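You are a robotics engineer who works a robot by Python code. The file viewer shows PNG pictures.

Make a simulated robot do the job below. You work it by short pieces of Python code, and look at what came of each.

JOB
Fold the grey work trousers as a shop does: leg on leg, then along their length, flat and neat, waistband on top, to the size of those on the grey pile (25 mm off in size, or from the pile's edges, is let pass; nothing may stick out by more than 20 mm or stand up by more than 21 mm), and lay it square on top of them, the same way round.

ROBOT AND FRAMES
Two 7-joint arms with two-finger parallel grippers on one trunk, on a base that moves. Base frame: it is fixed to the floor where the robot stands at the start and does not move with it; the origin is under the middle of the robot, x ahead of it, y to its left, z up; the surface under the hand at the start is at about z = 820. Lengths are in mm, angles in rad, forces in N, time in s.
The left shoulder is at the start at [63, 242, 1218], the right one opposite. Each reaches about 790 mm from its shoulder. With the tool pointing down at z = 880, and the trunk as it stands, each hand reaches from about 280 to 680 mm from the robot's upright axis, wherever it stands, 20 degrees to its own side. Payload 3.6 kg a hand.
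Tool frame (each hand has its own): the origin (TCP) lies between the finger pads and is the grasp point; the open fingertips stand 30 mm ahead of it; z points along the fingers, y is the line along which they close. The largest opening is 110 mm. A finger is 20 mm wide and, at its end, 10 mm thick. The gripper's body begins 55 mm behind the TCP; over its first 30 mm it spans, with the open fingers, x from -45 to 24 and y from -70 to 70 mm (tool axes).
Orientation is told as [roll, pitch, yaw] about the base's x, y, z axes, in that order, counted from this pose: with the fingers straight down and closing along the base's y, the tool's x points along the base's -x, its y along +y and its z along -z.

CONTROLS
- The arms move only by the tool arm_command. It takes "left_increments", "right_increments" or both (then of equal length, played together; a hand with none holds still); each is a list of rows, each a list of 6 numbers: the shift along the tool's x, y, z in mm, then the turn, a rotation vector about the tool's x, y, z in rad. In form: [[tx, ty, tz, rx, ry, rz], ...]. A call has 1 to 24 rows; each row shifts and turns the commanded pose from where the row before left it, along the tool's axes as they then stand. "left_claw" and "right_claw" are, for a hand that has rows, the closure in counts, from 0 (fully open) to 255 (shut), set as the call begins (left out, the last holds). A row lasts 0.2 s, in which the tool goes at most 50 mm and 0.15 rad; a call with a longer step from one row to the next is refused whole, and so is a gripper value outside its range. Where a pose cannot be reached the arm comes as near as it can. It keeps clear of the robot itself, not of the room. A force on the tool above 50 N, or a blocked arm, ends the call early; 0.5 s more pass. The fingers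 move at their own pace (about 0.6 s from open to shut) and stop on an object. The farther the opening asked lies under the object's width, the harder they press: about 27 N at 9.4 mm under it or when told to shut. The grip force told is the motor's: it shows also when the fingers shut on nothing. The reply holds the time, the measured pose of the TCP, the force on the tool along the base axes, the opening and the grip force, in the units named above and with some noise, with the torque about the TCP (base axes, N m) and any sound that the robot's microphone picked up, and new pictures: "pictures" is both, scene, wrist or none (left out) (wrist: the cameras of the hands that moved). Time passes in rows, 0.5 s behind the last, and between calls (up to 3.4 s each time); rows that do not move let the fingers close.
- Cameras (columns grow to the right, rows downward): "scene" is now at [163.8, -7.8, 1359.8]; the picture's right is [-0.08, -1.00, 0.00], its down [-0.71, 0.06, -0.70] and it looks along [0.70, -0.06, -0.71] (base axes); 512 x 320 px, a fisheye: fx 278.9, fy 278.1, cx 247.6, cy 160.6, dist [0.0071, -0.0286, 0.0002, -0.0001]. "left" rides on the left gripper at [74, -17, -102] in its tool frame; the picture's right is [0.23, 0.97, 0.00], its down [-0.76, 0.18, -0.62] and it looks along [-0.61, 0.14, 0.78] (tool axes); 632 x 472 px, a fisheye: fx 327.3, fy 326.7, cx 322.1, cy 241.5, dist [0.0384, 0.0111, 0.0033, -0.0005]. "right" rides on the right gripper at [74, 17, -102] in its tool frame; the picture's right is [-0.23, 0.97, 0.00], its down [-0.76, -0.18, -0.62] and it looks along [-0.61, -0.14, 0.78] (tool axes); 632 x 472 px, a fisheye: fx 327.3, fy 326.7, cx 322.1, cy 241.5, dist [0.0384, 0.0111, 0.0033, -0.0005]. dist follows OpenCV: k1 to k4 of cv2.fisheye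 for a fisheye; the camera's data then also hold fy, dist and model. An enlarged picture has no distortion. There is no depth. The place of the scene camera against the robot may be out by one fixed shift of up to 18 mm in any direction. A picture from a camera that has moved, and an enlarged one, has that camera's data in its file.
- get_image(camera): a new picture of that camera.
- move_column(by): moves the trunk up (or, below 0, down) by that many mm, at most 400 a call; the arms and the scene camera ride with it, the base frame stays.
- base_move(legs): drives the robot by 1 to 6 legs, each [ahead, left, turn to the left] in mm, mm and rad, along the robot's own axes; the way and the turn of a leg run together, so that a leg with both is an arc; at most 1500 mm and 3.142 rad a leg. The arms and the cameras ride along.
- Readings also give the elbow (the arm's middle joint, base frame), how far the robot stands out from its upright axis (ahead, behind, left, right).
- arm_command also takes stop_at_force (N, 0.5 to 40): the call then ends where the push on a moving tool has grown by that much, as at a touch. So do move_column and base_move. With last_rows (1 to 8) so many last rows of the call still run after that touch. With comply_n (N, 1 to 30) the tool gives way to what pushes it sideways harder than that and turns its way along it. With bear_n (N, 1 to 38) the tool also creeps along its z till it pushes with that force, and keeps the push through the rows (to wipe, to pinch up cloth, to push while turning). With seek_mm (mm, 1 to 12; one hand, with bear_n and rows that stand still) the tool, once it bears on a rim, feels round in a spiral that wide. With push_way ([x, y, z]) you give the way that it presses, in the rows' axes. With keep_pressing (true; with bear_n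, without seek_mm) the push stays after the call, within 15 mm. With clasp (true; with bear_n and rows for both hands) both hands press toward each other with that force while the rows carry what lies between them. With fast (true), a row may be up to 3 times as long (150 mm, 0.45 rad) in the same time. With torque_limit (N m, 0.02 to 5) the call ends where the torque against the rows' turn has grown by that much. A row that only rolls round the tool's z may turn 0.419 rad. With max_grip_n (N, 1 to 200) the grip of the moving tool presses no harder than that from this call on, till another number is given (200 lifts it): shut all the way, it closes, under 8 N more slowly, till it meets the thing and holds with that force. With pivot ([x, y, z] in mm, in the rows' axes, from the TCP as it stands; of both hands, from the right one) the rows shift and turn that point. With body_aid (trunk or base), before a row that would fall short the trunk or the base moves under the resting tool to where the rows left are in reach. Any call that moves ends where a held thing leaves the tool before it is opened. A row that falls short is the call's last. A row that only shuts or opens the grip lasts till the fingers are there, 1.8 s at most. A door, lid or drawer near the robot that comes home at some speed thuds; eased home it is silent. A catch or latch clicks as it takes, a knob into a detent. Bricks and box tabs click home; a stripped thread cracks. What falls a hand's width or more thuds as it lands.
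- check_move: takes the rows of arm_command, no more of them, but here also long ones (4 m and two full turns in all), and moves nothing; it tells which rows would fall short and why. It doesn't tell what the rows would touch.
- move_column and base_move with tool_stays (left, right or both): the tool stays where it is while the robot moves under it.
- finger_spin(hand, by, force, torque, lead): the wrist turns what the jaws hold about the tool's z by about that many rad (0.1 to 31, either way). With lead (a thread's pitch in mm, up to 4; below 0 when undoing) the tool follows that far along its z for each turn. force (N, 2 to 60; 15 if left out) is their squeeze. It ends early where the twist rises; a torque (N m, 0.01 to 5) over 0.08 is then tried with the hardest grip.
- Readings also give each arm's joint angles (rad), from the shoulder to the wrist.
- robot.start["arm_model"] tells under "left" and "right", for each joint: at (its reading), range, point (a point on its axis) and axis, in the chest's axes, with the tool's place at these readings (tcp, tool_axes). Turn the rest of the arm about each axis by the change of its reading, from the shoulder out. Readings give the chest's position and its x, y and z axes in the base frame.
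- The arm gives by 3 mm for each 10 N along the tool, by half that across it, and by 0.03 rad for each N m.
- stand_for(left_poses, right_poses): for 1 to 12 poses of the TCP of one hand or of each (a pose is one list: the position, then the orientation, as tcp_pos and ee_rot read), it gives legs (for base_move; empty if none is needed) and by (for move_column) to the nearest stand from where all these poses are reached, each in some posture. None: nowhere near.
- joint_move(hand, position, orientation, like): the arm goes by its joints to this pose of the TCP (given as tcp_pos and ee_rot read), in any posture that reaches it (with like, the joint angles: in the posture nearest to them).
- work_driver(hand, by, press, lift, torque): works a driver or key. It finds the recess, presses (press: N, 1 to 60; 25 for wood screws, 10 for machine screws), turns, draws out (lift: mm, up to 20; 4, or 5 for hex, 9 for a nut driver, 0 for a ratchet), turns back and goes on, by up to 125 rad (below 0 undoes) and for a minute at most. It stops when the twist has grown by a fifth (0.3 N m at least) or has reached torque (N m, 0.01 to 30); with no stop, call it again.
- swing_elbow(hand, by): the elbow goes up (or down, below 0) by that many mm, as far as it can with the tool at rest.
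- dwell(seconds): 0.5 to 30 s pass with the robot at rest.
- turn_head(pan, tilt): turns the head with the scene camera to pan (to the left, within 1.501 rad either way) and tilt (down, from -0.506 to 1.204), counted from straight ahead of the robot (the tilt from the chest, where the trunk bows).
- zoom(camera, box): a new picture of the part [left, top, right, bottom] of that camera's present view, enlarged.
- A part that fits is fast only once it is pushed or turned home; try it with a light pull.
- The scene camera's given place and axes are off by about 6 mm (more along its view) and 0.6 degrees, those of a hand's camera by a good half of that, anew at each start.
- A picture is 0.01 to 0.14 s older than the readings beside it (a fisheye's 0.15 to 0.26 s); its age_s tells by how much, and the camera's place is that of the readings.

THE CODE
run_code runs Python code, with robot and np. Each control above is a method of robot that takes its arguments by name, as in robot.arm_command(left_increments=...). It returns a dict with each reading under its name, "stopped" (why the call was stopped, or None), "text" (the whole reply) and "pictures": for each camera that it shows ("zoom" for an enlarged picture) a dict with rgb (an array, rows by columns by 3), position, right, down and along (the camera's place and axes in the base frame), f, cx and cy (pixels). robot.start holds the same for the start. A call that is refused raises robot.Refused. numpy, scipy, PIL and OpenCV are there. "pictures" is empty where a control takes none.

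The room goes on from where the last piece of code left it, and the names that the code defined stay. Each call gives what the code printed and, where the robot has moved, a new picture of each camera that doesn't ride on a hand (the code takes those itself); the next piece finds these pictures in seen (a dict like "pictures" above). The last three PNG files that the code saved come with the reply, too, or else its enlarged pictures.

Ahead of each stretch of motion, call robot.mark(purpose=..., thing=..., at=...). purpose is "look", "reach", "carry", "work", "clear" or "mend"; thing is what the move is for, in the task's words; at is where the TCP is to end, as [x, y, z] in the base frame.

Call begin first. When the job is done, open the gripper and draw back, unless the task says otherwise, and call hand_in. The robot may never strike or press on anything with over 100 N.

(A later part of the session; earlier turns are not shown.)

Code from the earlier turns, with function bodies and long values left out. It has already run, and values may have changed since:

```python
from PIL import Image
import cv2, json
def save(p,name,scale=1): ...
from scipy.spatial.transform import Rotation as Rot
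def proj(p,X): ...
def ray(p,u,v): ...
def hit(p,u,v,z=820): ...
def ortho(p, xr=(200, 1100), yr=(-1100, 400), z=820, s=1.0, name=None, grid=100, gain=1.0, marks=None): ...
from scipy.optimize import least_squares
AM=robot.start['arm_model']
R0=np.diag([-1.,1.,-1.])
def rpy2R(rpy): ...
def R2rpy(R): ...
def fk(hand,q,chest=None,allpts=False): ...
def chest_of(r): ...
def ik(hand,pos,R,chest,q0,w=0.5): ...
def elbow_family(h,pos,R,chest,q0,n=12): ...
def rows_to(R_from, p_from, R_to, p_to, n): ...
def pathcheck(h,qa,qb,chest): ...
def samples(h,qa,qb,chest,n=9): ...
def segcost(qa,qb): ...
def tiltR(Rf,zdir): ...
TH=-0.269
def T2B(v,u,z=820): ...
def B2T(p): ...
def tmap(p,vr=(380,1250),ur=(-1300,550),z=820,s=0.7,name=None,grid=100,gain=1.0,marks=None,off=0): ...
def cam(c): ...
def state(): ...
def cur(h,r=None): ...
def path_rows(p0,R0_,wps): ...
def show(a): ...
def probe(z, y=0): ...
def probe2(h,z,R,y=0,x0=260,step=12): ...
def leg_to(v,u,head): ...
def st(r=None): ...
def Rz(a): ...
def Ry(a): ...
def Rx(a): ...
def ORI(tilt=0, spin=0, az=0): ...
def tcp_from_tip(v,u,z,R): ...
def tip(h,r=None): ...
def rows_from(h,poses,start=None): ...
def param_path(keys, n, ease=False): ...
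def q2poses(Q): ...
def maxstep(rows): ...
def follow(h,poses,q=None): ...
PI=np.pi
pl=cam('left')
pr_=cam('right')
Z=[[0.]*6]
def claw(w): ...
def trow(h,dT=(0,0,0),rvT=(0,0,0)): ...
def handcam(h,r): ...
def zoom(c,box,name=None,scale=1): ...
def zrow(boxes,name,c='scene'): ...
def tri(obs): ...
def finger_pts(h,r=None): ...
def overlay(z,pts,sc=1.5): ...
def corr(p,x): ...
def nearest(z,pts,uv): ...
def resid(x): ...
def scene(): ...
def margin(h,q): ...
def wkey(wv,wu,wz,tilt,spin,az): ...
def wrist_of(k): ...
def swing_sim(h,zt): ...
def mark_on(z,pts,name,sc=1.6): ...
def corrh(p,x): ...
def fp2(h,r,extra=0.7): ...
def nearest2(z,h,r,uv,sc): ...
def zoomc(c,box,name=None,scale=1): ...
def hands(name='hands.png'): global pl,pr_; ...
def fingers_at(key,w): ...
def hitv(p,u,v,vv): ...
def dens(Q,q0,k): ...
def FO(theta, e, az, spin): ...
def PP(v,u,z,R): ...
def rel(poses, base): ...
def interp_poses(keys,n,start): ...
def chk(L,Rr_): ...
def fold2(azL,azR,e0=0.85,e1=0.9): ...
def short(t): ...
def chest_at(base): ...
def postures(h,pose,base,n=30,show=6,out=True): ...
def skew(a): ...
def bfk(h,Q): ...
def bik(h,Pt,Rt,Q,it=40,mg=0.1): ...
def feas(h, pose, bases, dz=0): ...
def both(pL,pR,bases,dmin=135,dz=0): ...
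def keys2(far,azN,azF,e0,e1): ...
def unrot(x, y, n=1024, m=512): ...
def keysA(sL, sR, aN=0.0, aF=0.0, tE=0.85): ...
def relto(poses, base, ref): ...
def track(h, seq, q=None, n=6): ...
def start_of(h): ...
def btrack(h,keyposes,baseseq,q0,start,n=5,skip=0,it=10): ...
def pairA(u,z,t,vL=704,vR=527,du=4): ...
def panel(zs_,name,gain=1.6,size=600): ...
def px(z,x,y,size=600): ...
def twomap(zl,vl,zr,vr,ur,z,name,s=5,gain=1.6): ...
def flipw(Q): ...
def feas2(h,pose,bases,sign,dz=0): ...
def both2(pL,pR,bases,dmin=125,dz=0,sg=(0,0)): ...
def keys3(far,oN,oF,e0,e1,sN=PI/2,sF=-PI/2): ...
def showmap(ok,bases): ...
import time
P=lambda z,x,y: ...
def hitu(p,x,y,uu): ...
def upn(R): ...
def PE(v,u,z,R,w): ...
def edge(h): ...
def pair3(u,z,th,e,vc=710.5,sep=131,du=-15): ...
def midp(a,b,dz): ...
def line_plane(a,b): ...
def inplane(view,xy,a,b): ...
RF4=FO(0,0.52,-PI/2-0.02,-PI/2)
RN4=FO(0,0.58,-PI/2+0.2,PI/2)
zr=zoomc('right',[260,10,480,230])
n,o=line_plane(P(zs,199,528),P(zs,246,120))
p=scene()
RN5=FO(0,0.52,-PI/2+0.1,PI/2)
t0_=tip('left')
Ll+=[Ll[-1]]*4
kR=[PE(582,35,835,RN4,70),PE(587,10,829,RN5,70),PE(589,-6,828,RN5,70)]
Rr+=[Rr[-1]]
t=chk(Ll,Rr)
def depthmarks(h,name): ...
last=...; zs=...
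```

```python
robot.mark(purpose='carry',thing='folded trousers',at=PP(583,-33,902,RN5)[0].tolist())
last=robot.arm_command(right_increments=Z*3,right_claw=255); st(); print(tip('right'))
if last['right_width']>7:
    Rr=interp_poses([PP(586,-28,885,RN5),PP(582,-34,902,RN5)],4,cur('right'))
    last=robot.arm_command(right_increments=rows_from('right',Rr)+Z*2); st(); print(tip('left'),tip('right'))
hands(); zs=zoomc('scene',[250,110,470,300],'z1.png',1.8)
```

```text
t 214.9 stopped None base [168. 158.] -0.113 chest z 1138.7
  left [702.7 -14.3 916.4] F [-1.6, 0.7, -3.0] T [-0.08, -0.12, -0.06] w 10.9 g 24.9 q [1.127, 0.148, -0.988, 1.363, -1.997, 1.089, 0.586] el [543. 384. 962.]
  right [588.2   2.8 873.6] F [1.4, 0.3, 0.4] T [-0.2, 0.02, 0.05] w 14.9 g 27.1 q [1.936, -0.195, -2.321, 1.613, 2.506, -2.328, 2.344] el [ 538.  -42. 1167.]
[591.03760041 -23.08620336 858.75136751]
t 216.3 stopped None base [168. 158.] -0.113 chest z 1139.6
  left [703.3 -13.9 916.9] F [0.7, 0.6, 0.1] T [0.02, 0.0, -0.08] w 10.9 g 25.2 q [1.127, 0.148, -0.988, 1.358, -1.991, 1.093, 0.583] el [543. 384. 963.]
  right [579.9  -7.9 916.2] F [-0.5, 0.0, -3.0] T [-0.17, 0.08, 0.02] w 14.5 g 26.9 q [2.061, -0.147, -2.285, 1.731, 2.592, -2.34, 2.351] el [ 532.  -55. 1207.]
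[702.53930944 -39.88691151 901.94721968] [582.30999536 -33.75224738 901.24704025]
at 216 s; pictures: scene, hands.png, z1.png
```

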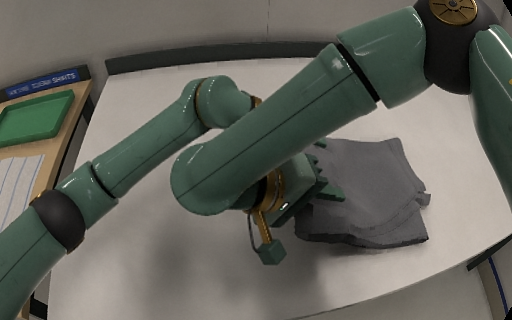

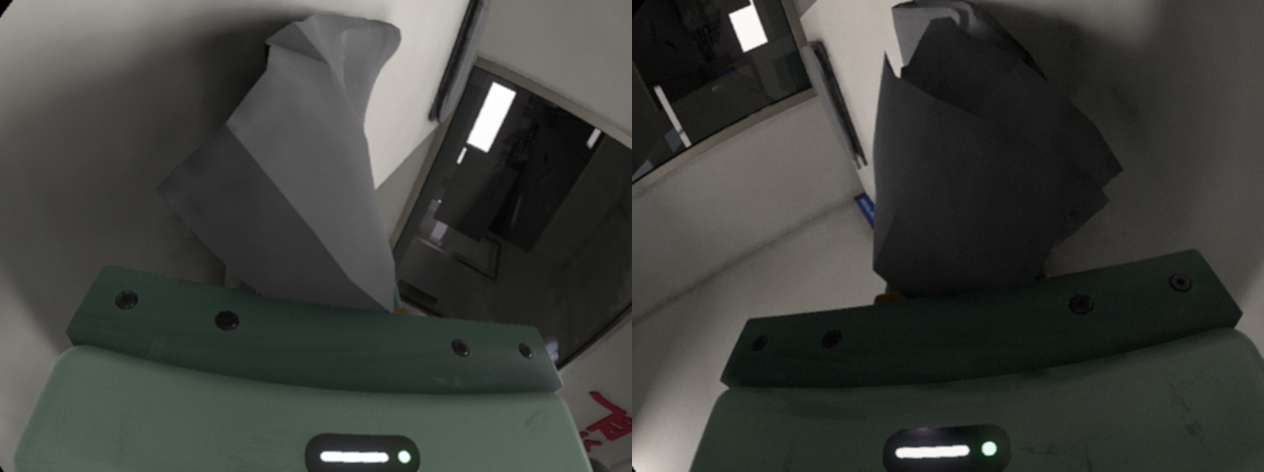

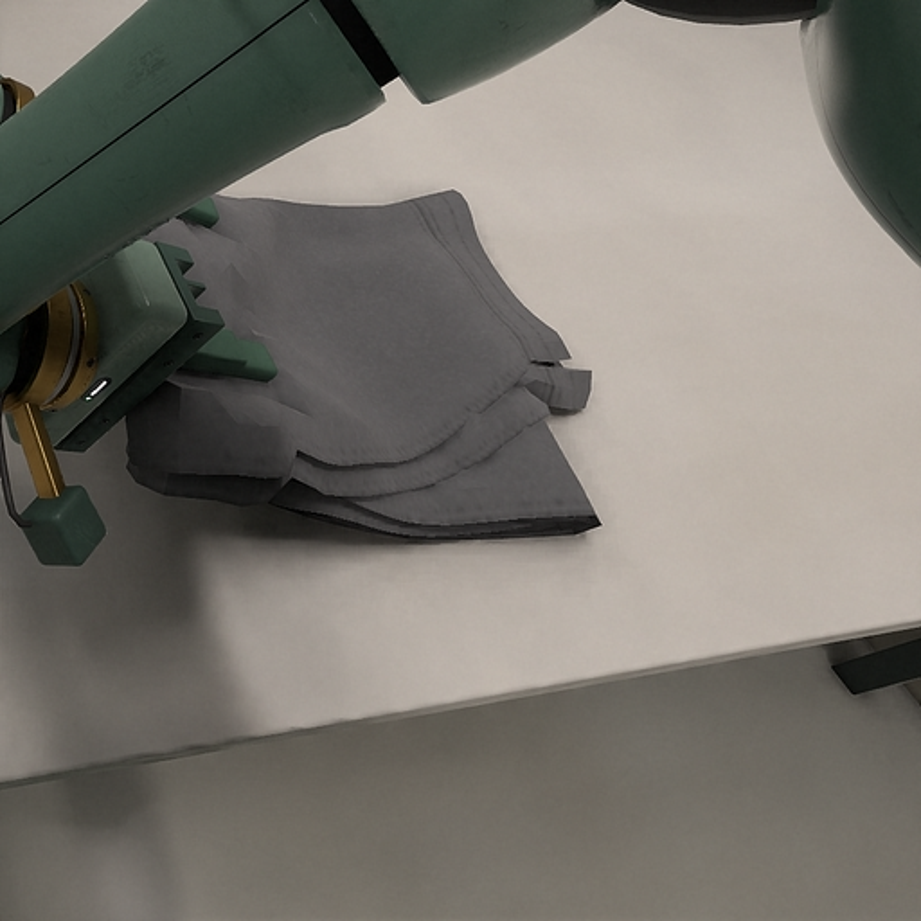

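```python
def pairH(v,u,z,pitch,az,sep=121,d=3,oL=-0.02,oR=0.1):
    M=Rz(az)@Ry(pitch)   # patch axes in table frame: x into the cloth, y toward the left hand
    out=[]
    for s,o,sp in ((1,oL,-PI/2),(-1,oR,PI/2)):
        q=np.array([v,u,z])+M@np.array([s*d/2,s*sep/2,0])
        R=Rz(TH)@M@Rz(o)@Ry(-PI/2)@Rz(sp)@R0
        out.append(PP(*q,R))
    return out
a=pairH(642.4,-36.8,901.6,0.52,-PI/2)
for h,x in zip(('left','right'),a): print(h,(x[0]-cur(h)[0]).round(1),Rot.from_matrix(cur(h)[1].T@x[1]).as_rotvec().round(3))
DZ=0
_chest_at=chest_at
def chest_at(base):
    cp,cR=_chest_at(base[:3]); dz=base[3] if len(base)>3 else 0
    f=Rz(base[2]+TH); k=min(dz,200)/80
    return cp+f@np.array([-23*k,0,0])+[0,0,dz], f@Ry(-0.075*k)@f.T@cR
for dz in (0,80,160):
    Bs=[(v,u,h,dz) for v in (130,170,210,250,290) for u in range(-880,-500,40) for h in (-0.9,-0.7,-0.5,-0.3,-0.1)]
    s_=both2(*pairH(955,-972,1165,0.6,0.03),Bs,sg=(1,-1),dmin=110); e_=both2(*pairH(627,-982,870,0.52,0.03),Bs,sg=(1,-1),dmin=110); w_=both2(*pairH(545,-984,870,0.52,0.03),Bs,sg=(1,-1),dmin=110)
    print('dz',dz,'start'); showmap(s_,Bs); print('end'); showmap(e_,Bs); print('withdrawn'); showmap(w_,Bs); print('BOTH'); showmap(s_&e_,Bs)
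```

```text
left [ 0.7  1.7 -1.1] [-0.002  0.005 -0.006]
right [-1.5 -1.4  1. ] [ 0.004 -0.021  0.051]
dz 0 start
   h -0.7  v290:[-760..-760]
   h -0.5  v250:[-840..-680] v290:[-760..-600]
   h -0.3  v210:[-840..-720] v250:[-760..-680] v290:[-680..-680]
end
   h -0.9  v130:[-680..-520] v170:[-720..-520] v210:[-720..-520] v250:[-680..-520] v290:[-680..-560]
   h -0.7  v130:[-680..-560] v170:[-640..-560] v210:[-640..-600] v250:[-640..-640]
withdrawn
   h -0.9  v130:[-680..-520] v170:[-680..-520] v210:[-680..-560] v250:[-680..-640]
   h -0.7  v130:[-640..-600] v170:[-640..-640]
BOTH
dz 80 start
   h -0.5  v250:[-840..-720] v290:[-760..-600]
   h -0.3  v210:[-840..-720] v250:[-760..-680] v290:[-680..-680]
end
   h -0.9  v130:[-640..-600] v170:[-680..-520] v210:[-720..-520] v250:[-760..-560] v290:[-760..-600]
   h -0.7  v130:[-680..-600] v170:[-720..-600] v210:[-720..-640] v250:[-680..-680]
   h -0.5  v130:[-680..-680]
withdrawn
   h -0.9  v130:[-720..-520] v170:[-760..-560] v210:[-720..-600] v250:[-720..-680]
   h -0.7  v130:[-680..-640] v170:[-680..-680]
BOTH
dz 160 start
   h -0.5  v290:[-800..-640]
   h -0.3  v210:[-840..-800] v250:[-760..-720] v290:[-720..-680]
end
   h -0.9  v170:[-640..-640] v210:[-640..-600] v250:[-640..-600] v290:[-680..-640]
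   h -0.7  v130:[-640..-600] v170:[-640..-640]
withdrawn
   h -0.9  v130:[-640..-600] v170:[-640..-600] v210:[-680..-640]
BOTH
at 216 s; pictures: none, as the robot has not moved
```

```python
def Gframe(v,u,z,pitch,az,roll=0): return T2B(v,u,z),Rz(TH+az)@Ry(pitch)@Rx(roll)
def setgrip(pitch,az):
    global GR
    m=(tip('left')+tip('right'))/2; o,M=Gframe(*m,pitch,az)
    GR={h:(M.T@(cur(h)[0]-o),M.T@cur(h)[1]) for h in ('left','right')}; return m
def pairG(v,u,z,pitch,az,d=0,sep=0):
    o,M=Gframe(v,u,z,pitch,az)
    return [(o+M@(GR[h][0]+s*np.array([d/2,sep/2,0])),M@GR[h][1]) for h,s in (('left',1),('right',-1))]
m0=setgrip(0.52,-PI/2); print(m0,{h:(GR[h][0]+30*GR[h][1][:,2]).round(1) for h in GR})
def relG(k,base):
    # pair key (v,u,z,pitch,az) meant for robot at base -> key for the robot as it stands
    x,y,h=last['robot x, y, heading']; b=B2T([x,y,0]); dh=(h-TH)-base[2]
    q=Rz(dh)@np.array([k[0]-base[0],k[1]-base[1],0]); return (b[0]+q[0],b[1]+q[1],k[2],k[3],k[4]+dh)
def pathG(keys,n,start):
    K=np.array([start]+list(keys),float); d=np.diff(K,axis=0)
    w=np.maximum(np.linalg.norm(d[:,:3],axis=1)/50,np.linalg.norm(d[:,3:5],axis=1)/0.15)+1e-6
    s=np.r_[0,np.cumsum(w)]/w.sum(); t=np.linspace(0,1,n+1)[1:]
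    return [tuple(np.interp(x,s,K[:,i]) for i in range(K.shape[1])) for x in t]
def chkG(keys): P_=[pairG(*k) for k in keys]; return short(chk([p[0] for p in P_],[p[1] for p in P_]))
kS=(952,-972,1168,0.7,0.03); kM=(785,-977,1015,0.62,0.03); kE=(627,-982,870,0.52,0.03); kW=(548,-984,872,0.52,0.03)
for P6,P7 in [((270,-680,-0.5),(190,-600,-0.85)),((260,-720,-0.45),(170,-610,-0.8)),((270,-680,-0.5),(150,-610,-0.72))]:
    ks=[(650,-70,1030,0.8,-1.4),(690,-40,1165,0.8,-1.1),(760,60,1170,0.75,-0.4),relG(kS,P6),relG(kM,P6),relG(kM,P7),relG(kE,P7),relG(kW,P7)]
    print(P6,P7,np.round(ks[3],2),chkG(ks)[:600])
```

```text
[642.4246524  -36.81957944 901.59712997] {'left': array([ 2.5, 60.1,  1.8]), 'right': array([ -2.5, -60.1,  -1.8])}
(270, -680, -0.5) (190, -600, -0.85) [9.0998e+02 1.4477e+02 1.1680e+03 7.0000e-01 4.2000e-01] left hand would fall short: row 7, 8 (row 7: joint 5, 7 at its end (1 is at the shoulder); short by 183.0 mm and 0.105 rad
(260, -720, -0.45) (170, -610, -0.8) [9.0462e+02 1.4877e+02 1.1680e+03 7.0000e-01 3.7000e-01] left hand would fall short: row 7, 8 (row 7: joint 5, 7 at its end (1 is at the shoulder); short by 173.0 mm and 0.07 rad
(270, -680, -0.5) (150, -610, -0.72) [9.0998e+02 1.4477e+02 1.1680e+03 7.0000e-01 4.2000e-01] left hand would fall short: row 7, 8 (row 7: joint 5, 7 at its end (1 is at the shoulder); short by 150.0 mm and 0.07 rad
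at 216 s; pictures: scene
```

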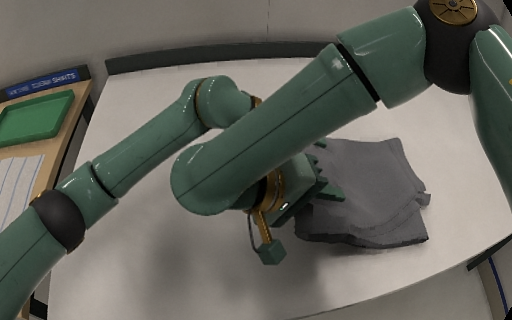

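```python
Bs=[(v,u,h,0) for v in (-30,10,50,90,130,170,210,250) for u in range(-920,-480,40) for h in (-0.9,-0.7,-0.5,-0.3,-0.1)]
for pit in (0.52,):
    E_=pairG(627,-982,870,pit,0.03)
    for h,pose,sg in (('left',E_[0],1),('right',E_[1],-1)):
        ok,W,Q=feas2(h,pose,Bs,sg); print(h,pit); showmap(ok,Bs)
        for b in [(170,-600,-0.9,0),(130,-640,-0.7,0),(90,-720,-0.5,0),(50,-800,-0.3,0),(10,-880,-0.1,0)]:
            i=Bs.index(b); print('     ',b,ok[i],Q[i].round(2),W[i,0].round())
```

```text
left 0.52
   h -0.9  v-30:[-640..-560] v10:[-640..-520] v50:[-640..-520] v90:[-680..-520] v130:[-680..-520] v170:[-760..-520] v210:[-760..-520] v250:[-760..-520]
   h -0.7  v-30:[-720..-600] v10:[-720..-600] v50:[-720..-560] v90:[-720..-560] v130:[-760..-560] v170:[-800..-560] v210:[-800..-600] v250:[-760..-640]
   h -0.5  v-30:[-760..-640] v10:[-760..-640] v50:[-760..-640] v90:[-800..-640] v130:[-800..-640] v170:[-840..-680] v210:[-800..-720]
   h -0.3  v-30:[-840..-720] v10:[-800..-720] v50:[-840..-720] v90:[-840..-720] v130:[-840..-760] v170:[-880..-800]
   h -0.1  v-30:[-880..-800] v10:[-880..-800] v50:[-880..-800] v90:[-880..-840] v130:[-880..-880]
      (170, -600, -0.9, 0) True [ 2.07 -0.13 -2.46  1.72 -2.47  1.91 -2.57] [ 558. -787. 1205.]
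      (130, -640, -0.7, 0) True [ 1.97 -0.11 -2.33  1.65 -2.74  1.99 -2.78] [ 555. -747. 1178.]
      (90, -720, -0.5, 0) True [ 2.09 -0.21 -2.46  1.73 -2.61  1.7  -2.6 ] [ 502. -759. 1210.]
      (50, -800, -0.3, 0) True [ 2.04 -0.13 -2.42  1.73 -2.8   1.64 -2.7 ] [ 476. -737. 1200.]
      (10, -880, -0.1, 0) True [ 2.07 -0.17 -2.48  1.66 -2.8   1.36 -2.65] [ 410. -744. 1206.]
right 0.52
   h -0.9  v50:[-800..-600] v90:[-760..-560] v130:[-720..-520] v170:[-720..-520] v210:[-680..-520] v250:[-680..-520]
   h -0.7  v-30:[-840..-680] v10:[-760..-600] v50:[-720..-520] v90:[-680..-520] v130:[-680..-520] v170:[-640..-520] v210:[-640..-520] v250:[-640..-520]
   h -0.5  v-30:[-720..-560] v10:[-680..-520] v50:[-680..-520] v90:[-640..-520] v130:[-600..-520] v170:[-600..-520] v210:[-600..-520] v250:[-600..-520]
   h -0.3  v-30:[-680..-520] v10:[-640..-520] v50:[-600..-520] v90:[-600..-520] v130:[-560..-520] v170:[-560..-520] v210:[-560..-520] v250:[-560..-520]
   h -0.1  v-30:[-640..-520] v10:[-600..-520] v50:[-560..-520] v90:[-560..-520] v130:[-560..-520] v170:[-560..-520] v210:[-560..-520] v250:[-600..-560]
      (170, -600, -0.9, 0) True [ 1.76  0.26 -2.1   1.41  0.17 -0.1   0.02] [  185. -1093.  1120.]
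      (130, -640, -0.7, 0) True [ 1.15  0.48 -1.2   1.59  0.94 -0.7  -1.08] [  153. -1126.   978.]
      (90, -720, -0.5, 0) False [ 1.08  0.56 -1.19  1.77  0.65 -0.88 -0.65] [  182. -1202.   969.]
      (50, -800, -0.3, 0) False [ 1.07  0.6  -1.21  1.87  0.51 -1.08 -0.32] [  226. -1263.   969.]
      (10, -880, -0.1, 0) False [ 1.09  0.62 -1.25  1.89  0.46 -1.26 -0.06] [  274. -1305.   975.]
at 216 s; pictures: none, as the robot has not moved
```

```python
import re
def brief(t): return 'OK' if 'every row' in t else ' | '.join(f"{a} rows {b.strip()} {c} {d}mm" for a,b,c,d in re.findall(r'(\w+) hand would fall short: row ([\d, ]+)\(row \d+: ([^;(]*)[^;]*; short by ([\d.]+) mm',t)) or t[:200]
def chkG(keys): P_=[pairG(*k) for k in keys]; return brief(chk([p[0] for p in P_],[p[1] for p in P_]))
P6=(270,-680,-0.5)
pre=[(650,-70,1030,0.8,-1.4),(690,-40,1165,0.8,-1.1),(760,60,1170,0.75,-0.4),relG(kS,P6)]
t0=time.time()
for pit in (0.52,0.7,0.9):
    for P7 in [(190,-600,-0.85),(130,-620,-0.7),(50,-620,-0.65),(0,-640,-0.5),(90,-560,-0.8)]:
        kM_=(785,-977,1015,max(pit,0.7),0.03); kE_=(627,-982,870,pit,0.03)
        ks=pre+[relG(kM_,P6)]+pathG([relG(kM_,P7),relG(kE_,P7)],10,relG(kM_,P6))
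        print(pit,P7,chkG(ks))
print(time.time()-t0)
print(chk([pairG(*k)[0] for k in ks],None)[:900])
```

```text
0.52 (190, -600, -0.85) left rows 12, 13, 14, 15 joint 5, 7 at its end  29.0mm
0.52 (130, -620, -0.7) left rows 13, 14, 15 joint 5, 7 at its end  42.0mm
0.52 (50, -620, -0.65) left rows 14, 15 joint 5, 7 at its end  38.0mm | right rows 10, 11, 12 the arm is stretched 40.0mm
0.52 (0, -640, -0.5) left rows 11, 15 the arm is stretched 3.0mm | right rows 10, 11, 12 the arm is stretched 43.0mm
0.52 (90, -560, -0.8) left rows 14, 15 joint 5, 7 at its end  43.0mm | right rows 10, 11, 12, 13 the arm is stretched 50.0mm
0.7 (190, -600, -0.85) left rows 12, 13, 14, 15 joint 5, 7 at its end  12.0mm
0.7 (130, -620, -0.7) left rows 13, 14, 15 joint 5, 7 at its end  11.0mm
0.7 (50, -620, -0.65) left rows 15 joint 5, 7 at its end  36.0mm | right rows 10, 11, 12 the arm is stretched 40.0mm
0.7 (0, -640, -0.5) left rows 11 the arm is stretched 5.0mm | right rows 10, 11, 12 the arm is stretched 43.0mm
0.7 (90, -560, -0.8) left rows 15 joint 5, 7 at its end  50.0mm | right rows 10, 11, 12, 13 the arm is stretched 50.0mm
0.9 (190, -600, -0.85) left rows 14, 15 joint 5, 7 at its end  32.0mm | right rows 10 joint 2 at its end  20.0mm
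0.9 (130, -620, -0.7) left rows 15 joint 5, 7 at its end  20.0mm | right rows 10, 11 the arm is stretched 37.0mm
0.9 (50, -620, -0.65) right rows 9, 10, 11, 12, 13 the arm is stretched 23.0mm
0.9 (0, -640, -0.5) left rows 10, 11 the arm is stretched 17.0mm | right rows 9, 10, 11, 12, 13 the arm is stretched 27.0mm
0.9 (90, -560, -0.8) right rows 9, 10, 11, 12, 13, 14 the arm is stretched 29.0mm
35.81512475013733
every row is in reach
at 216 s; pictures: scene
```

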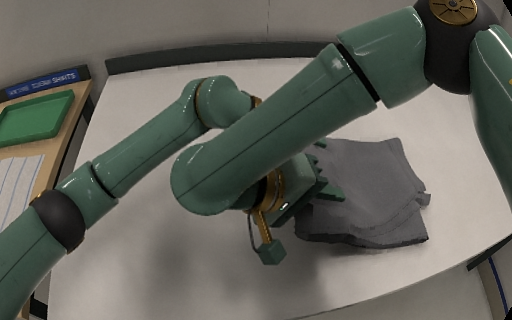

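```python
P7=(170,-610,-0.8); kE_=(627,-982,870,0.52,0.03); kM_=(785,-977,1015,0.6,0.03)
def chkL(keys): return brief(chk([pairG(*k)[0] for k in keys],None))
t0=time.time()
for z in (930,1000,1100):
    for pit in (0.2,0.0,-0.2,-0.4):
        ks=pathG([(660,-30,z,pit,-1.45),(760,60,z+20,pit,-0.5)],10,(642,-37,902,0.52,-PI/2))+[(830,110,1165,0.4,0.0),relG(kS,P6),relG(kM_,P6),relG(kM_,P7),relG(kE_,P7)]
        print(z,pit,chkL(ks))
print(time.time()-t0)
```

```text
930 0.2 left rows 9, 10, 11, 13, 14, 15 the arm would meet the other arm 16.0mm
930 0.0 left rows 11, 12, 13, 14, 15 the arm would meet the other arm 232.0mm
930 -0.2 left rows 11, 12, 13, 14, 15 the arm would meet the other arm 209.0mm
930 -0.4 left rows 11, 12, 13, 14, 15 the arm would meet the robot's body 190.0mm
1000 0.2 left rows 13, 14, 15 the arm would meet the other arm 54.0mm
1000 0.0 left rows 10, 11, 13, 14, 15 the arm would meet the other arm 17.0mm
1000 -0.2 left rows 10, 11, 12, 13, 14, 15 the arm would meet the other arm 16.0mm
1000 -0.4 left rows 11, 12, 13, 14, 15 the arm would meet the other arm 168.0mm
1100 0.2 left rows 13, 14, 15 the arm would meet the other arm 56.0mm
1100 0.0 left rows 13, 14, 15 the arm would meet the other arm 54.0mm
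1100 -0.2 left rows 13, 14, 15 the arm would meet the other arm 54.0mm
1100 -0.4 left rows 10, 11, 13, 14, 15 the arm would meet the other arm 4.0mm
12.771432399749756
at 216 s; pictures: scene
```

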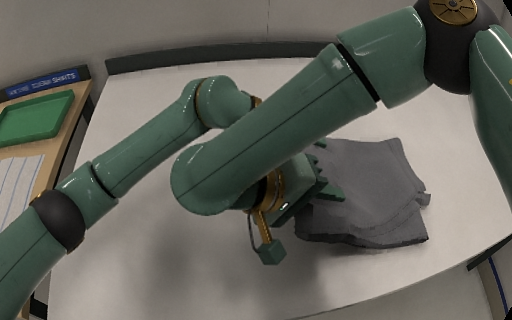

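```python
t0=time.time()
for z in (930,1000,1100):
    for pit in (0.3,0.1,-0.1,-0.3):
        ks=pathG([(660,-30,z,pit,-1.45),(760,60,z+20,pit,-0.5)],10,(642,-37,902,0.52,-PI/2))+[(830,110,1165,0.4,0.0),relG(kS,P6),relG(kM_,P6),relG(kM_,P7),relG(kE_,P7)]
        print(z,pit,chkG(ks))
print(time.time()-t0)
```

```text
930 0.3 OK
930 0.1 OK
930 -0.1 right rows 3, 4, 5, 6, 7, 8 joint 2, 3, 5 at its end  2.0mm
930 -0.3 right rows 3, 4, 5, 6, 7, 8, 9, 10 joint 2, 3, 5 at its end  3.0mm
1000 0.3 OK
1000 0.1 OK
1000 -0.1 right rows 3, 4, 5, 6 joint 2, 5 at its end  9.0mm
1000 -0.3 right rows 3, 4, 5, 6, 7, 8, 9, 10 joint 2, 5 at its end  13.0mm
1100 0.3 OK
1100 0.1 OK
1100 -0.1 right rows 3, 4, 5 joint 2, 5 at its end  28.0mm
1100 -0.3 right rows 3, 4, 5, 6, 7 joint 2, 5 at its end  36.0mm
12.21768069267273
at 216 s; pictures: scene
```

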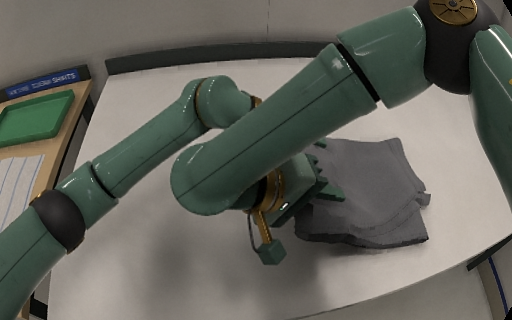

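```python
g0=(642,-37,902,0.52,-PI/2)
for z,pit in [(1160,0.3),(1160,0.15),(1120,0.25),(1080,0.25)]:
    ks=[(655,-60,1020,0.4,-1.5)]+pathG([(665,-40,z,pit,-1.35),(760,60,max(z,1140),pit,-0.5)],8,(655,-60,1020,0.4,-1.5))+[(840,115,1168,0.4,0.0),relG(kS,P6),relG(kM_,P6)]+pathG([relG(kM_,P7),relG(kE_,P7),relG(kW,P7)],11,relG(kM_,P6))
    print(z,pit,len(ks),chkG(ks))
```

```text
1160 0.3 23 OK
1160 0.15 23 OK
1120 0.25 23 OK
1080 0.25 23 OK
at 216 s; pictures: scene
```

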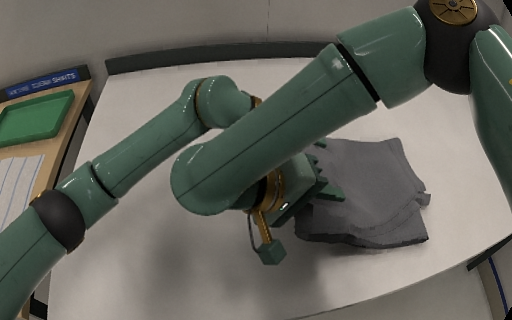

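```python
def goG(keys,extra=0,**kw):
    global last
    P_=[pairG(*k) for k in keys]; Ll=[p[0] for p in P_]; Rr=[p[1] for p in P_]
    t=chk(Ll,Rr); a,b=rows_from('left',Ll),rows_from('right',Rr); print(brief(t),maxstep(a),maxstep(b))
    if 'every row' not in t: return False
    last=robot.arm_command(left_increments=a+Z*extra,right_increments=b+Z*extra,**kw); st(); print(tip('left').round(),tip('right').round()); return True
robot.mark(purpose='carry',thing='folded trousers to the grey pile',at=pairG(*kE)[1][0].tolist())
g1=(668,-55,1155,0.3,-1.35,0,-2)
ks=pathG([(655,-75,1020,0.42,-1.5,0,-2),g1],11,g0+(0,0))
if goG(ks,extra=2): hands()
```

```text
OK (np.float64(23.5), np.float64(0.033)) (np.float64(23.8), np.float64(0.033))
t 219.1 stopped None base [168. 158.] -0.113 chest z 1139.5
  left [ 720.5  -16.2 1164.6] F [0.8, 0.4, -1.3] T [0.16, -0.06, -0.07] w 10.9 g 24.4 q [1.422, 0.113, -0.791, 1.548, -2.199, 1.155, 1.131] el [ 584.  374. 1051.]
  right [ 601.1  -38.1 1163.1] F [-0.9, 1.1, -3.5] T [-0.07, -0.02, 0.01] w 14.5 g 27.2 q [2.737, -0.052, -2.234, 1.899, 2.745, -2.473, 1.89] el [ 421.  -70. 1382.]
[ 726.  -44. 1156.] [ 610.  -65. 1154.]
at 219 s; pictures: scene, hands.png
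```

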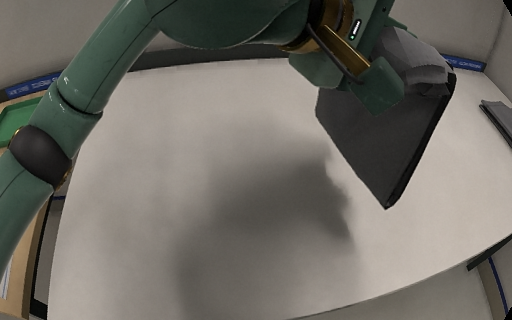

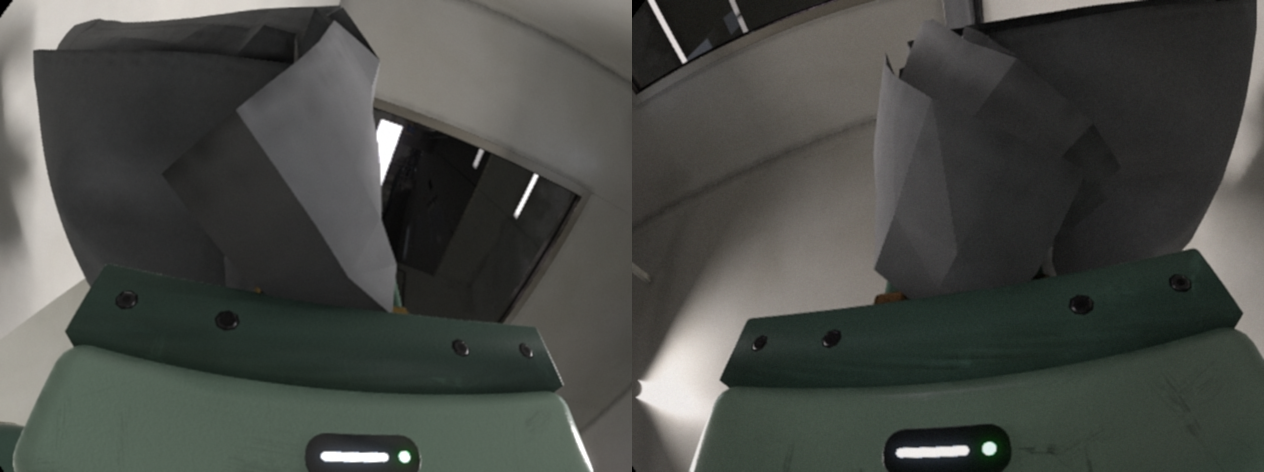

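```python
kS=(952,-972,1172,0.55,0.03,0,-2); kM_=(785,-977,1015,0.55,0.03,0,-2); kE_=(627,-982,870,0.52,0.03,0,-2)
def relG2(k,base): return relG(k[:5],base)+tuple(k[5:])
g2=(760,60,1165,0.28,-0.5,0,-2); g3=(840,115,1172,0.36,0.0,0,-2); g4=relG2(kS,P6)
ks=pathG([g2,g3,g4],16,g1)
rest=[relG2(kM_,P6)]+pathG([relG2(kM_,P7),relG2(kE_,P7)],7,relG2(kM_,P6))
t=chkG(ks+rest); print(t)
if t=='OK' and goG(ks): hands()
```

```text
OK
OK (np.float64(22.0), np.float64(0.113)) (np.float64(26.2), np.float64(0.114))
t 225.6 stopped None base [168. 158.] -0.113 chest z 1138.7
  left [ 865.   189.9 1188.4] F [0.1, 0.6, -1.7] T [0.05, 0.05, -0.04] w 10.9 g 24.7 q [2.279, 0.129, -1.892, 1.201, -2.583, 1.785, 2.569] el [ 560.  373. 1281.]
  right [ 907.7   78.4 1187.5] F [-0.4, 0.3, -2.2] T [-0.03, -0.05, -0.21] w 14.2 g 25.3 q [1.948, 0.157, -1.33, 0.904, 1.665, -1.037, -1.122] el [ 530. -143. 1198.]
[ 889.  200. 1173.] [ 930.   91. 1172.]
at 226 s; pictures: scene, hands.png
```

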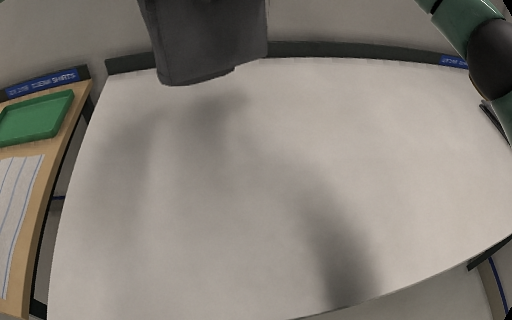

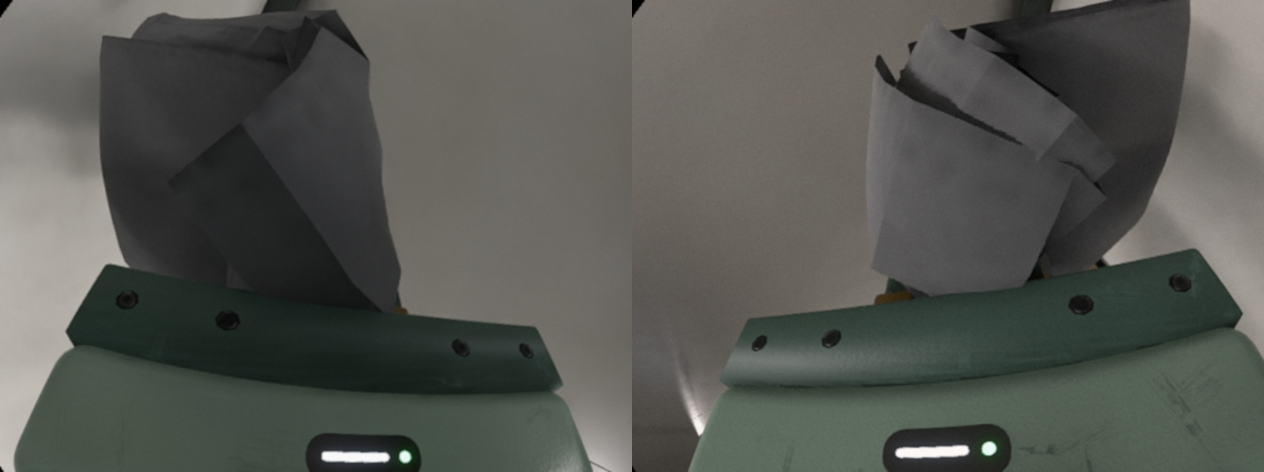

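```python
g4c=g4
for P7 in [(170,-610,-0.8),(190,-600,-0.85),(130,-620,-0.7)]:
    ks=pathG([relG2(kM_,P6)],5,g4)+pathG([relG2(kM_,P7)],6,relG2(kM_,P6))+pathG([relG2(kE_,P7),relG2(kW+(0,0),P7)],12,relG2(kM_,P7))
    print(P7,chkG(ks))
    print([ (o[0].round(1).tolist(),round(o[1])) for o in follow('left',[pairG(*k)[0] for k in ks])][::4])
zs=zoomc('scene',[120,0,290,110],'z1.png',2)
```

```text
(170, -610, -0.8) left rows 13, 14, 15, 16, 17, 18, 19, 20 joint 5, 7 at its end  24.0mm
[([2.3, 0.1, -1.9, 1.4, -2.6, 1.9, 2.7], 0), ([2.1, -0.0, -1.9, 1.7, -2.8, 2.2, 3.0], 5), ([2.1, 0.2, -2.0, 1.7, -2.8, 2.1, 3.0], 3), ([2.1, 0.3, -2.1, 1.6, -2.8, 2.1, 3.0], 13), ([2.0, 0.1, -2.1, 1.6, -2.8, 2.3, 3.0], 39), ([1.9, -0.2, -2.1, 1.4, -2.8, 2.4, 3.0], 54)]
(190, -600, -0.85) left rows 12, 13, 14, 15, 16, 17, 18, 19, 20 joint 5, 7 at its end  10.0mm
[([2.3, 0.1, -1.9, 1.4, -2.6, 1.9, 2.7], 0), ([2.1, -0.0, -1.9, 1.7, -2.8, 2.2, 3.0], 5), ([2.1, 0.3, -2.0, 1.7, -2.8, 2.2, 3.0], 5), ([2.1, 0.3, -2.1, 1.7, -2.8, 2.2, 3.0], 16), ([2.0, 0.1, -2.1, 1.6, -2.8, 2.3, 3.0], 41), ([1.9, -0.2, -2.1, 1.4, -2.8, 2.5, 3.0], 55)]
(130, -620, -0.7) left rows 14, 15, 16, 17, 18, 19, 20, 23 joint 5, 7 at its end  14.0mm
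[([2.3, 0.1, -1.9, 1.4, -2.6, 1.9, 2.7], 0), ([2.1, -0.0, -1.9, 1.7, -2.8, 2.2, 3.0], 5), ([2.1, 0.2, -2.0, 1.6, -2.8, 2.0, 3.0], 0), ([2.0, 0.2, -2.1, 1.5, -2.8, 1.9, 3.0], 4), ([1.9, 0.0, -2.1, 1.5, -2.8, 2.1, 3.0], 31), ([1.8, -0.2, -2.1, 1.4, -2.8, 2.3, 3.0], 48)]
at 228 s; pictures: scene, z1.png
```

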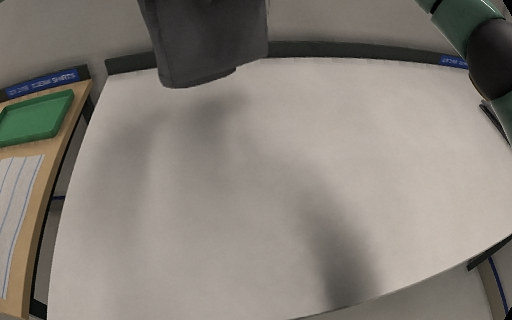

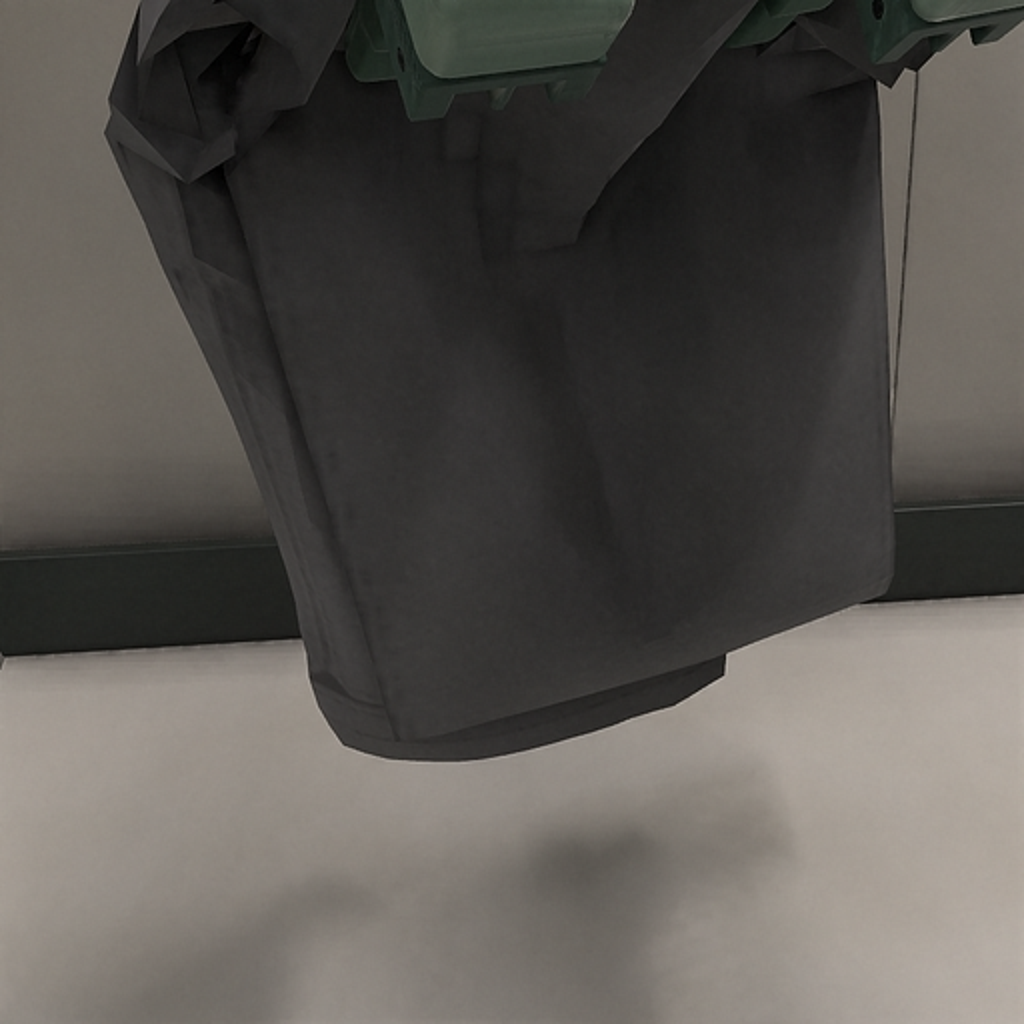

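```python
def pairG(v,u,z,pitch,az,d=0,sep=0,rollL=0,dpL=0):
    o,M=Gframe(v,u,z,pitch,az); out=[]
    for h,s in (('left',1),('right',-1)):
        p_=o+M@(GR[h][0]+s*np.array([d/2,sep/2,0])); R=M@GR[h][1]
        if h=='left' and (rollL or dpL):
            T_=p_+30*R[:,2]; R=M@Ry(dpL)@GR[h][1]@Rz(rollL); p_=T_-30*R[:,2]
        out.append((p_,R))
    return out
def bestmargin(h,pose,base,q0):
    ch=chest_at(base); rg=np.array(AM[h]['range'])
    def f(q):
        p,Rr=fk(h,q,ch); m=np.minimum(q-rg[:,0],rg[:,1]-q)
        return np.r_[p-pose[0],200*Rot.from_matrix(Rr@pose[1].T).as_rotvec(),0.2*(q-q0),3*np.maximum(0,0.5-m)]
    s=least_squares(f,np.clip(q0,rg[:,0]+.03,rg[:,1]-.03),bounds=(rg[:,0]+.01,rg[:,1]-.01))
    return s.x,np.linalg.norm(s.fun[:6]),margin(h,s.x).min(),B2T(fk(h,s.x,ch,True)[2][3])
qL=np.array(last['left_joint angles']); qR=np.array(last['right_joint angles'])
for P7 in [(170,-610,-0.8),(110,-620,-0.68),(60,-630,-0.55)]:
    for pit in (0.6,0.8,1.0):
        for roll in (-0.5,-0.25,0):
            k=pairG(627,-982,872,pit,0.03,0,10,roll); q,e,m,el=bestmargin('left',k[0],P7,qL)
            print(P7,pit,roll,q.round(2),round(e,1),round(m,2),el.round())
        q,e,m,el=bestmargin('right',k[1],P7,qR); print('      right',q.round(2),round(e,1),round(m,2),el.round())
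k=pairG(627,-982,872,0.8,0.03,0,0,-0.4)[0]; print('left x axis (camera side)',B2T(k[1][:,0]).round(2))
```

```text
(170, -610, -0.8) 0.6 -0.5 [ 1.81 -0.13 -2.01  1.17 -2.85  2.49  2.99] 111.2 0.01 [ 575. -767. 1134.]
(170, -610, -0.8) 0.6 -0.25 [ 1.82 -0.04 -2.01  1.38 -2.85  2.4   2.99] 79.6 0.01 [ 597. -751. 1141.]
(170, -610, -0.8) 0.6 0 [ 1.85 -0.   -2.05  1.53 -2.85  2.33  2.99] 47.6 0.01 [ 606. -744. 1147.]
      right [ 1.35  0.49 -1.42  1.55  1.18 -0.65 -1.17] 0.0 0.89 [  161. -1114.  1023.]
(170, -610, -0.8) 0.8 -0.5 [ 1.75  0.1  -1.76  1.36 -2.85  2.41  2.99] 95.1 0.01 [ 628. -724. 1123.]
(170, -610, -0.8) 0.8 -0.25 [ 1.76  0.15 -1.81  1.51 -2.85  2.33  2.99] 63.1 0.01 [ 638. -714. 1126.]
(170, -610, -0.8) 0.8 0 [ 1.79  0.16 -1.88  1.63 -2.85  2.25  2.99] 31.7 0.01 [ 642. -710. 1132.]
      right [ 1.51  0.42 -1.53  1.47  1.44 -0.84 -1.15] 0.0 0.82 [  190. -1115.  1061.]
(170, -610, -0.8) 1.0 -0.5 [ 1.64  0.25 -1.56  1.46 -2.85  2.36  2.99] 74.5 0.01 [ 656. -689. 1097.]
(170, -610, -0.8) 1.0 -0.25 [ 1.66  0.27 -1.62  1.59 -2.85  2.28  2.99] 42.9 0.01 [ 662. -682. 1101.]
(170, -610, -0.8) 1.0 0 [ 1.69  0.29 -1.71  1.69 -2.85  2.2   2.99] 12.2 0.01 [ 665. -679. 1109.]
      right [ 1.6   0.31 -1.56  1.33  1.69 -1.08 -1.15] 0.0 0.71 [  223. -1103.  1085.]
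(110, -620, -0.68) 0.6 -0.5 [ 1.75 -0.11 -1.92  1.07 -2.85  2.24  2.99] 96.9 0.01 [ 534. -724. 1121.]
(110, -620, -0.68) 0.6 -0.25 [ 1.79 -0.04 -1.97  1.28 -2.85  2.17  2.99] 66.0 0.01 [ 551. -709. 1130.]
(110, -620, -0.68) 0.6 0 [ 1.82 -0.01 -2.05  1.42 -2.85  2.11  2.99] 35.3 0.01 [ 557. -703. 1139.]
      right [ 1.36  0.48 -1.4   1.46  1.15 -0.64 -1.12] 0.0 0.88 [  163. -1122.  1025.]
(110, -620, -0.68) 0.8 -0.5 [ 1.7   0.07 -1.71  1.24 -2.85  2.19  2.99] 75.9 0.01 [ 572. -685. 1111.]
(110, -620, -0.68) 0.8 -0.25 [ 1.73  0.11 -1.79  1.39 -2.85  2.12  2.99] 45.1 0.01 [ 581. -675. 1116.]
(110, -620, -0.68) 0.8 0 [ 1.77  0.13 -1.88  1.51 -2.85  2.05  2.99] 15.3 0.01 [ 585. -670. 1126.]
      right [ 1.52  0.42 -1.52  1.37  1.44 -0.83 -1.12] 0.0 0.82 [  191. -1119.  1063.]
(110, -620, -0.68) 1.0 -0.5 [ 1.62  0.18 -1.53  1.32 -2.85  2.16  2.99] 52.0 0.01 [ 590. -657. 1090.]
(110, -620, -0.68) 1.0 -0.25 [ 1.65  0.22 -1.62  1.45 -2.85  2.09  2.99] 21.6 0.01 [ 597. -648. 1096.]
(110, -620, -0.68) 1.0 0 [ 1.73  0.22 -1.77  1.54 -2.76  1.96  2.99] 0.0 0.01 [ 600. -647. 1117.]
      right [ 1.6   0.31 -1.54  1.2   1.69 -1.08 -1.16] 0.0 0.71 [  223. -1102.  1084.]
(60, -630, -0.55) 0.6 -0.5 [ 1.69 -0.21 -1.86  0.84 -2.85  1.98  2.99] 79.3 0.01 [ 468. -702. 1102.]
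(60, -630, -0.55) 0.6 -0.25 [ 1.73 -0.12 -1.93  1.1  -2.85  1.95  2.99] 50.1 0.01 [ 491. -681. 1114.]
(60, -630, -0.55) 0.6 0 [ 1.78 -0.08 -2.04  1.25 -2.85  1.89  2.99] 21.2 0.01 [ 500. -672. 1126.]
      right [ 1.36  0.53 -1.37  1.41  1.11 -0.64 -1.06] 0.0 0.94 [  164. -1130.  1027.]
(60, -630, -0.55) 0.8 -0.5 [ 1.66 -0.05 -1.67  1.04 -2.85  1.96  2.99] 55.8 0.01 [ 504. -664. 1099.]
(60, -630, -0.55) 0.8 -0.25 [ 1.69  0.01 -1.77  1.21 -2.85  1.91  2.99] 26.6 0.01 [ 515. -651. 1105.]
(60, -630, -0.55) 0.8 0 [ 1.74  0.03 -1.89  1.33 -2.83  1.84  2.99] 0.1 0.01 [ 521. -644. 1119.]
      right [ 1.52  0.47 -1.51  1.31  1.42 -0.83 -1.09] 0.0 0.87 [  192. -1125.  1066.]
(60, -630, -0.55) 1.0 -0.5 [ 1.6   0.04 -1.52  1.11 -2.85  1.96  2.99] 29.9 0.01 [ 518. -642. 1085.]
(60, -630, -0.55) 1.0 -0.25 [ 1.63  0.09 -1.63  1.27 -2.85  1.9   2.99] 0.9 0.01 [ 528. -628. 1090.]
(60, -630, -0.55) 1.0 0 [ 1.76  0.07 -1.83  1.27 -2.6   1.73  2.91] 0.0 0.1 [ 528. -634. 1125.]
      right [ 1.59  0.36 -1.52  1.13  1.69 -1.08 -1.15] 0.0 0.76 [  223. -1104.  1085.]
left x axis (camera side) [-0.29  0.91 -0.28]
at 228 s; pictures: none, as the robot has not moved
```

```python
for P7 in [(170,-610,-0.8),(140,-615,-0.72),(110,-620,-0.65),(60,-630,-0.55)]:
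    for pit in (0.65,0.8,0.95):
        for roll in (0.3,0.45,0.6):
            k=pairG(627,-982,872,pit,0.03,0,10,roll); q,e,m,el=bestmargin('left',k[0],P7,qL)
            if e<1: print(P7,pit,roll,q.round(2),round(m,2),el.round())
```

```text
(170, -610, -0.8) 0.65 0.45 [ 1.92  0.02 -2.16  1.72 -2.78  2.13  2.95] 0.05 [ 613. -736. 1166.]
(170, -610, -0.8) 0.65 0.6 [ 1.95  0.01 -2.2   1.72 -2.72  2.08  2.85] 0.14 [ 608. -739. 1174.]
(170, -610, -0.8) 0.8 0.3 [ 1.85  0.15 -2.01  1.74 -2.81  2.13  2.99] 0.01 [ 640. -711. 1150.]
(170, -610, -0.8) 0.8 0.45 [ 1.91  0.12 -2.08  1.74 -2.69  2.03  2.93] 0.07 [ 634. -716. 1167.]
(170, -610, -0.8) 0.8 0.6 [ 1.94  0.1  -2.12  1.74 -2.63  1.98  2.82] 0.18 [ 629. -719. 1176.]
(170, -610, -0.8) 0.95 0.3 [ 1.83  0.24 -1.92  1.74 -2.7   2.03  2.95] 0.05 [ 657. -691. 1145.]
(170, -610, -0.8) 0.95 0.45 [ 1.88  0.22 -1.97  1.74 -2.63  1.97  2.86] 0.14 [ 654. -695. 1158.]
(170, -610, -0.8) 0.95 0.6 [ 1.92  0.2  -2.03  1.74 -2.55  1.9   2.77] 0.24 [ 649. -698. 1170.]
(140, -615, -0.72) 0.65 0.3 [ 1.87  0.02 -2.12  1.62 -2.85  2.09  2.99] 0.01 [ 590. -708. 1153.]
(140, -615, -0.72) 0.65 0.45 [ 1.91 -0.01 -2.17  1.62 -2.76  2.02  2.91] 0.09 [ 584. -713. 1165.]
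(140, -615, -0.72) 0.65 0.6 [ 1.94 -0.03 -2.2   1.62 -2.71  1.97  2.8 ] 0.16 [ 580. -717. 1172.]
(140, -615, -0.72) 0.8 0.3 [ 1.88  0.09 -2.05  1.63 -2.72  1.97  2.98] 0.02 [ 606. -691. 1157.]
(140, -615, -0.72) 0.8 0.45 [ 1.91  0.08 -2.09  1.63 -2.66  1.92  2.88] 0.12 [ 602. -695. 1167.]
(140, -615, -0.72) 0.8 0.6 [ 1.94  0.06 -2.13  1.63 -2.6   1.87  2.77] 0.24 [ 598. -698. 1175.]
(140, -615, -0.72) 0.95 0.3 [ 1.84  0.18 -1.94  1.63 -2.65  1.92  2.9 ] 0.1 [ 622. -672. 1148.]
(140, -615, -0.72) 0.95 0.45 [ 1.89  0.16 -1.99  1.63 -2.57  1.85  2.8 ] 0.2 [ 618. -675. 1161.]
(140, -615, -0.72) 0.95 0.6 [ 1.93  0.14 -2.05  1.63 -2.5   1.79  2.7 ] 0.3 [ 614. -679. 1173.]
(110, -620, -0.65) 0.65 0.3 [ 1.88 -0.02 -2.14  1.53 -2.79  1.95  2.98] 0.02 [ 557. -691. 1154.]
(110, -620, -0.65) 0.65 0.45 [ 1.9  -0.04 -2.17  1.53 -2.74  1.91  2.87] 0.12 [ 553. -694. 1161.]
(110, -620, -0.65) 0.65 0.6 [ 1.93 -0.06 -2.21  1.53 -2.69  1.87  2.75] 0.18 [ 549. -698. 1168.]
(110, -620, -0.65) 0.8 0.3 [ 1.88  0.05 -2.06  1.53 -2.68  1.86  2.93] 0.07 [ 572. -674. 1156.]
(110, -620, -0.65) 0.8 0.45 [ 1.91  0.03 -2.1   1.53 -2.62  1.82  2.82] 0.18 [ 568. -677. 1164.]
(110, -620, -0.65) 0.8 0.6 [ 1.93  0.02 -2.13  1.53 -2.57  1.77  2.7 ] 0.29 [ 565. -680. 1172.]
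(110, -620, -0.65) 0.95 0.3 [ 1.85  0.12 -1.95  1.51 -2.59  1.81  2.84] 0.16 [ 585. -657. 1150.]
(110, -620, -0.65) 0.95 0.45 [ 1.89  0.11 -2.01  1.51 -2.51  1.75  2.74] 0.26 [ 582. -661. 1161.]
(110, -620, -0.65) 0.95 0.6 [ 1.93  0.09 -2.06  1.51 -2.45  1.69  2.63] 0.37 [ 578. -664. 1172.]
(60, -630, -0.55) 0.65 0.3 [ 1.85 -0.07 -2.14  1.35 -2.74  1.77  2.91] 0.09 [ 503. -669. 1146.]
(60, -630, -0.55) 0.65 0.45 [ 1.88 -0.09 -2.18  1.35 -2.7   1.74  2.79] 0.17 [ 500. -672. 1153.]
(60, -630, -0.55) 0.65 0.6 [ 1.9  -0.11 -2.21  1.35 -2.65  1.7   2.67] 0.21 [ 496. -675. 1159.]
(60, -630, -0.55) 0.8 0.3 [ 1.86 -0.02 -2.07  1.33 -2.61  1.69  2.84] 0.16 [ 513. -656. 1150.]
(60, -630, -0.55) 0.8 0.45 [ 1.88 -0.03 -2.1   1.33 -2.56  1.65  2.72] 0.29 [ 510. -658. 1157.]
(60, -630, -0.55) 0.8 0.6 [ 1.91 -0.04 -2.14  1.33 -2.52  1.62  2.59] 0.34 [ 508. -661. 1163.]
(60, -630, -0.55) 0.95 0.3 [ 1.84  0.04 -1.97  1.29 -2.5   1.65  2.72] 0.28 [ 522. -643. 1146.]
(60, -630, -0.55) 0.95 0.45 [ 1.87  0.02 -2.02  1.29 -2.44  1.6   2.61] 0.4 [ 520. -646. 1155.]
(60, -630, -0.55) 0.95 0.6 [ 1.9   0.01 -2.06  1.29 -2.39  1.57  2.48] 0.41 [ 517. -648. 1161.]
at 228 s; pictures: none, as the robot has not moved
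```

```python
hands(); zs=zoomc('scene',[120,0,290,110]); sc=zs['rgb'].shape[1]/1024
print('B left',tri([(zs,400*sc,742*sc),(pl,103,37)]),'waist left',tri([(zs,345*sc,744*sc),(pl,133,28)]),tri([(zs,312*sc,680*sc),(pl,164,13)]))
def hitplane(p,x,y,o,n): d=ray(p,x,y); return B2T(p['position']+d*((o-p['position'])@n)/(d@n)).round()
o,M=Gframe(*g4[:3],0,g4[4])
for nm,xy in [('B left',(400,742)),('B right',(890,590)),('w right',(725,675)),('w low',(450,762)),('sag',(578,240))]:
    print(nm,[ (hitplane(zs,xy[0]*sc,xy[1]*sc,o+M[:,0]*off,M[:,0]).tolist()) for off in (0,20,40)])
print(g4)
```

```text
B left (array([885.3, 236.1, 935.2]), array([0.2, 0.2])) waist left (array([919.3, 260.4, 915.1]), array([5.6, 5.6])) (array([932.1, 276.3, 938.2]), array([0.3, 0.3]))
B left [[871.0, 233.0, 944.0], [891.0, 237.0, 932.0], [911.0, 241.0, 919.0]]
B right [[966.0, 17.0, 949.0], [990.0, 12.0, 937.0], [1015.0, 8.0, 924.0]]
w right [[931.0, 97.0, 931.0], [954.0, 95.0, 918.0], [977.0, 93.0, 905.0]]
w low [[878.0, 216.0, 929.0], [899.0, 219.0, 916.0], [919.0, 222.0, 902.0]]
sag [[910.0, 145.0, 1108.0], [932.0, 145.0, 1102.0], [953.0, 145.0, 1096.0]]
(np.float64(909.9838516098473), np.float64(144.77043938569423), 1172, 0.55, 0.41700000000000004, 0, -2)
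at 228 s; pictures: hands.png
```

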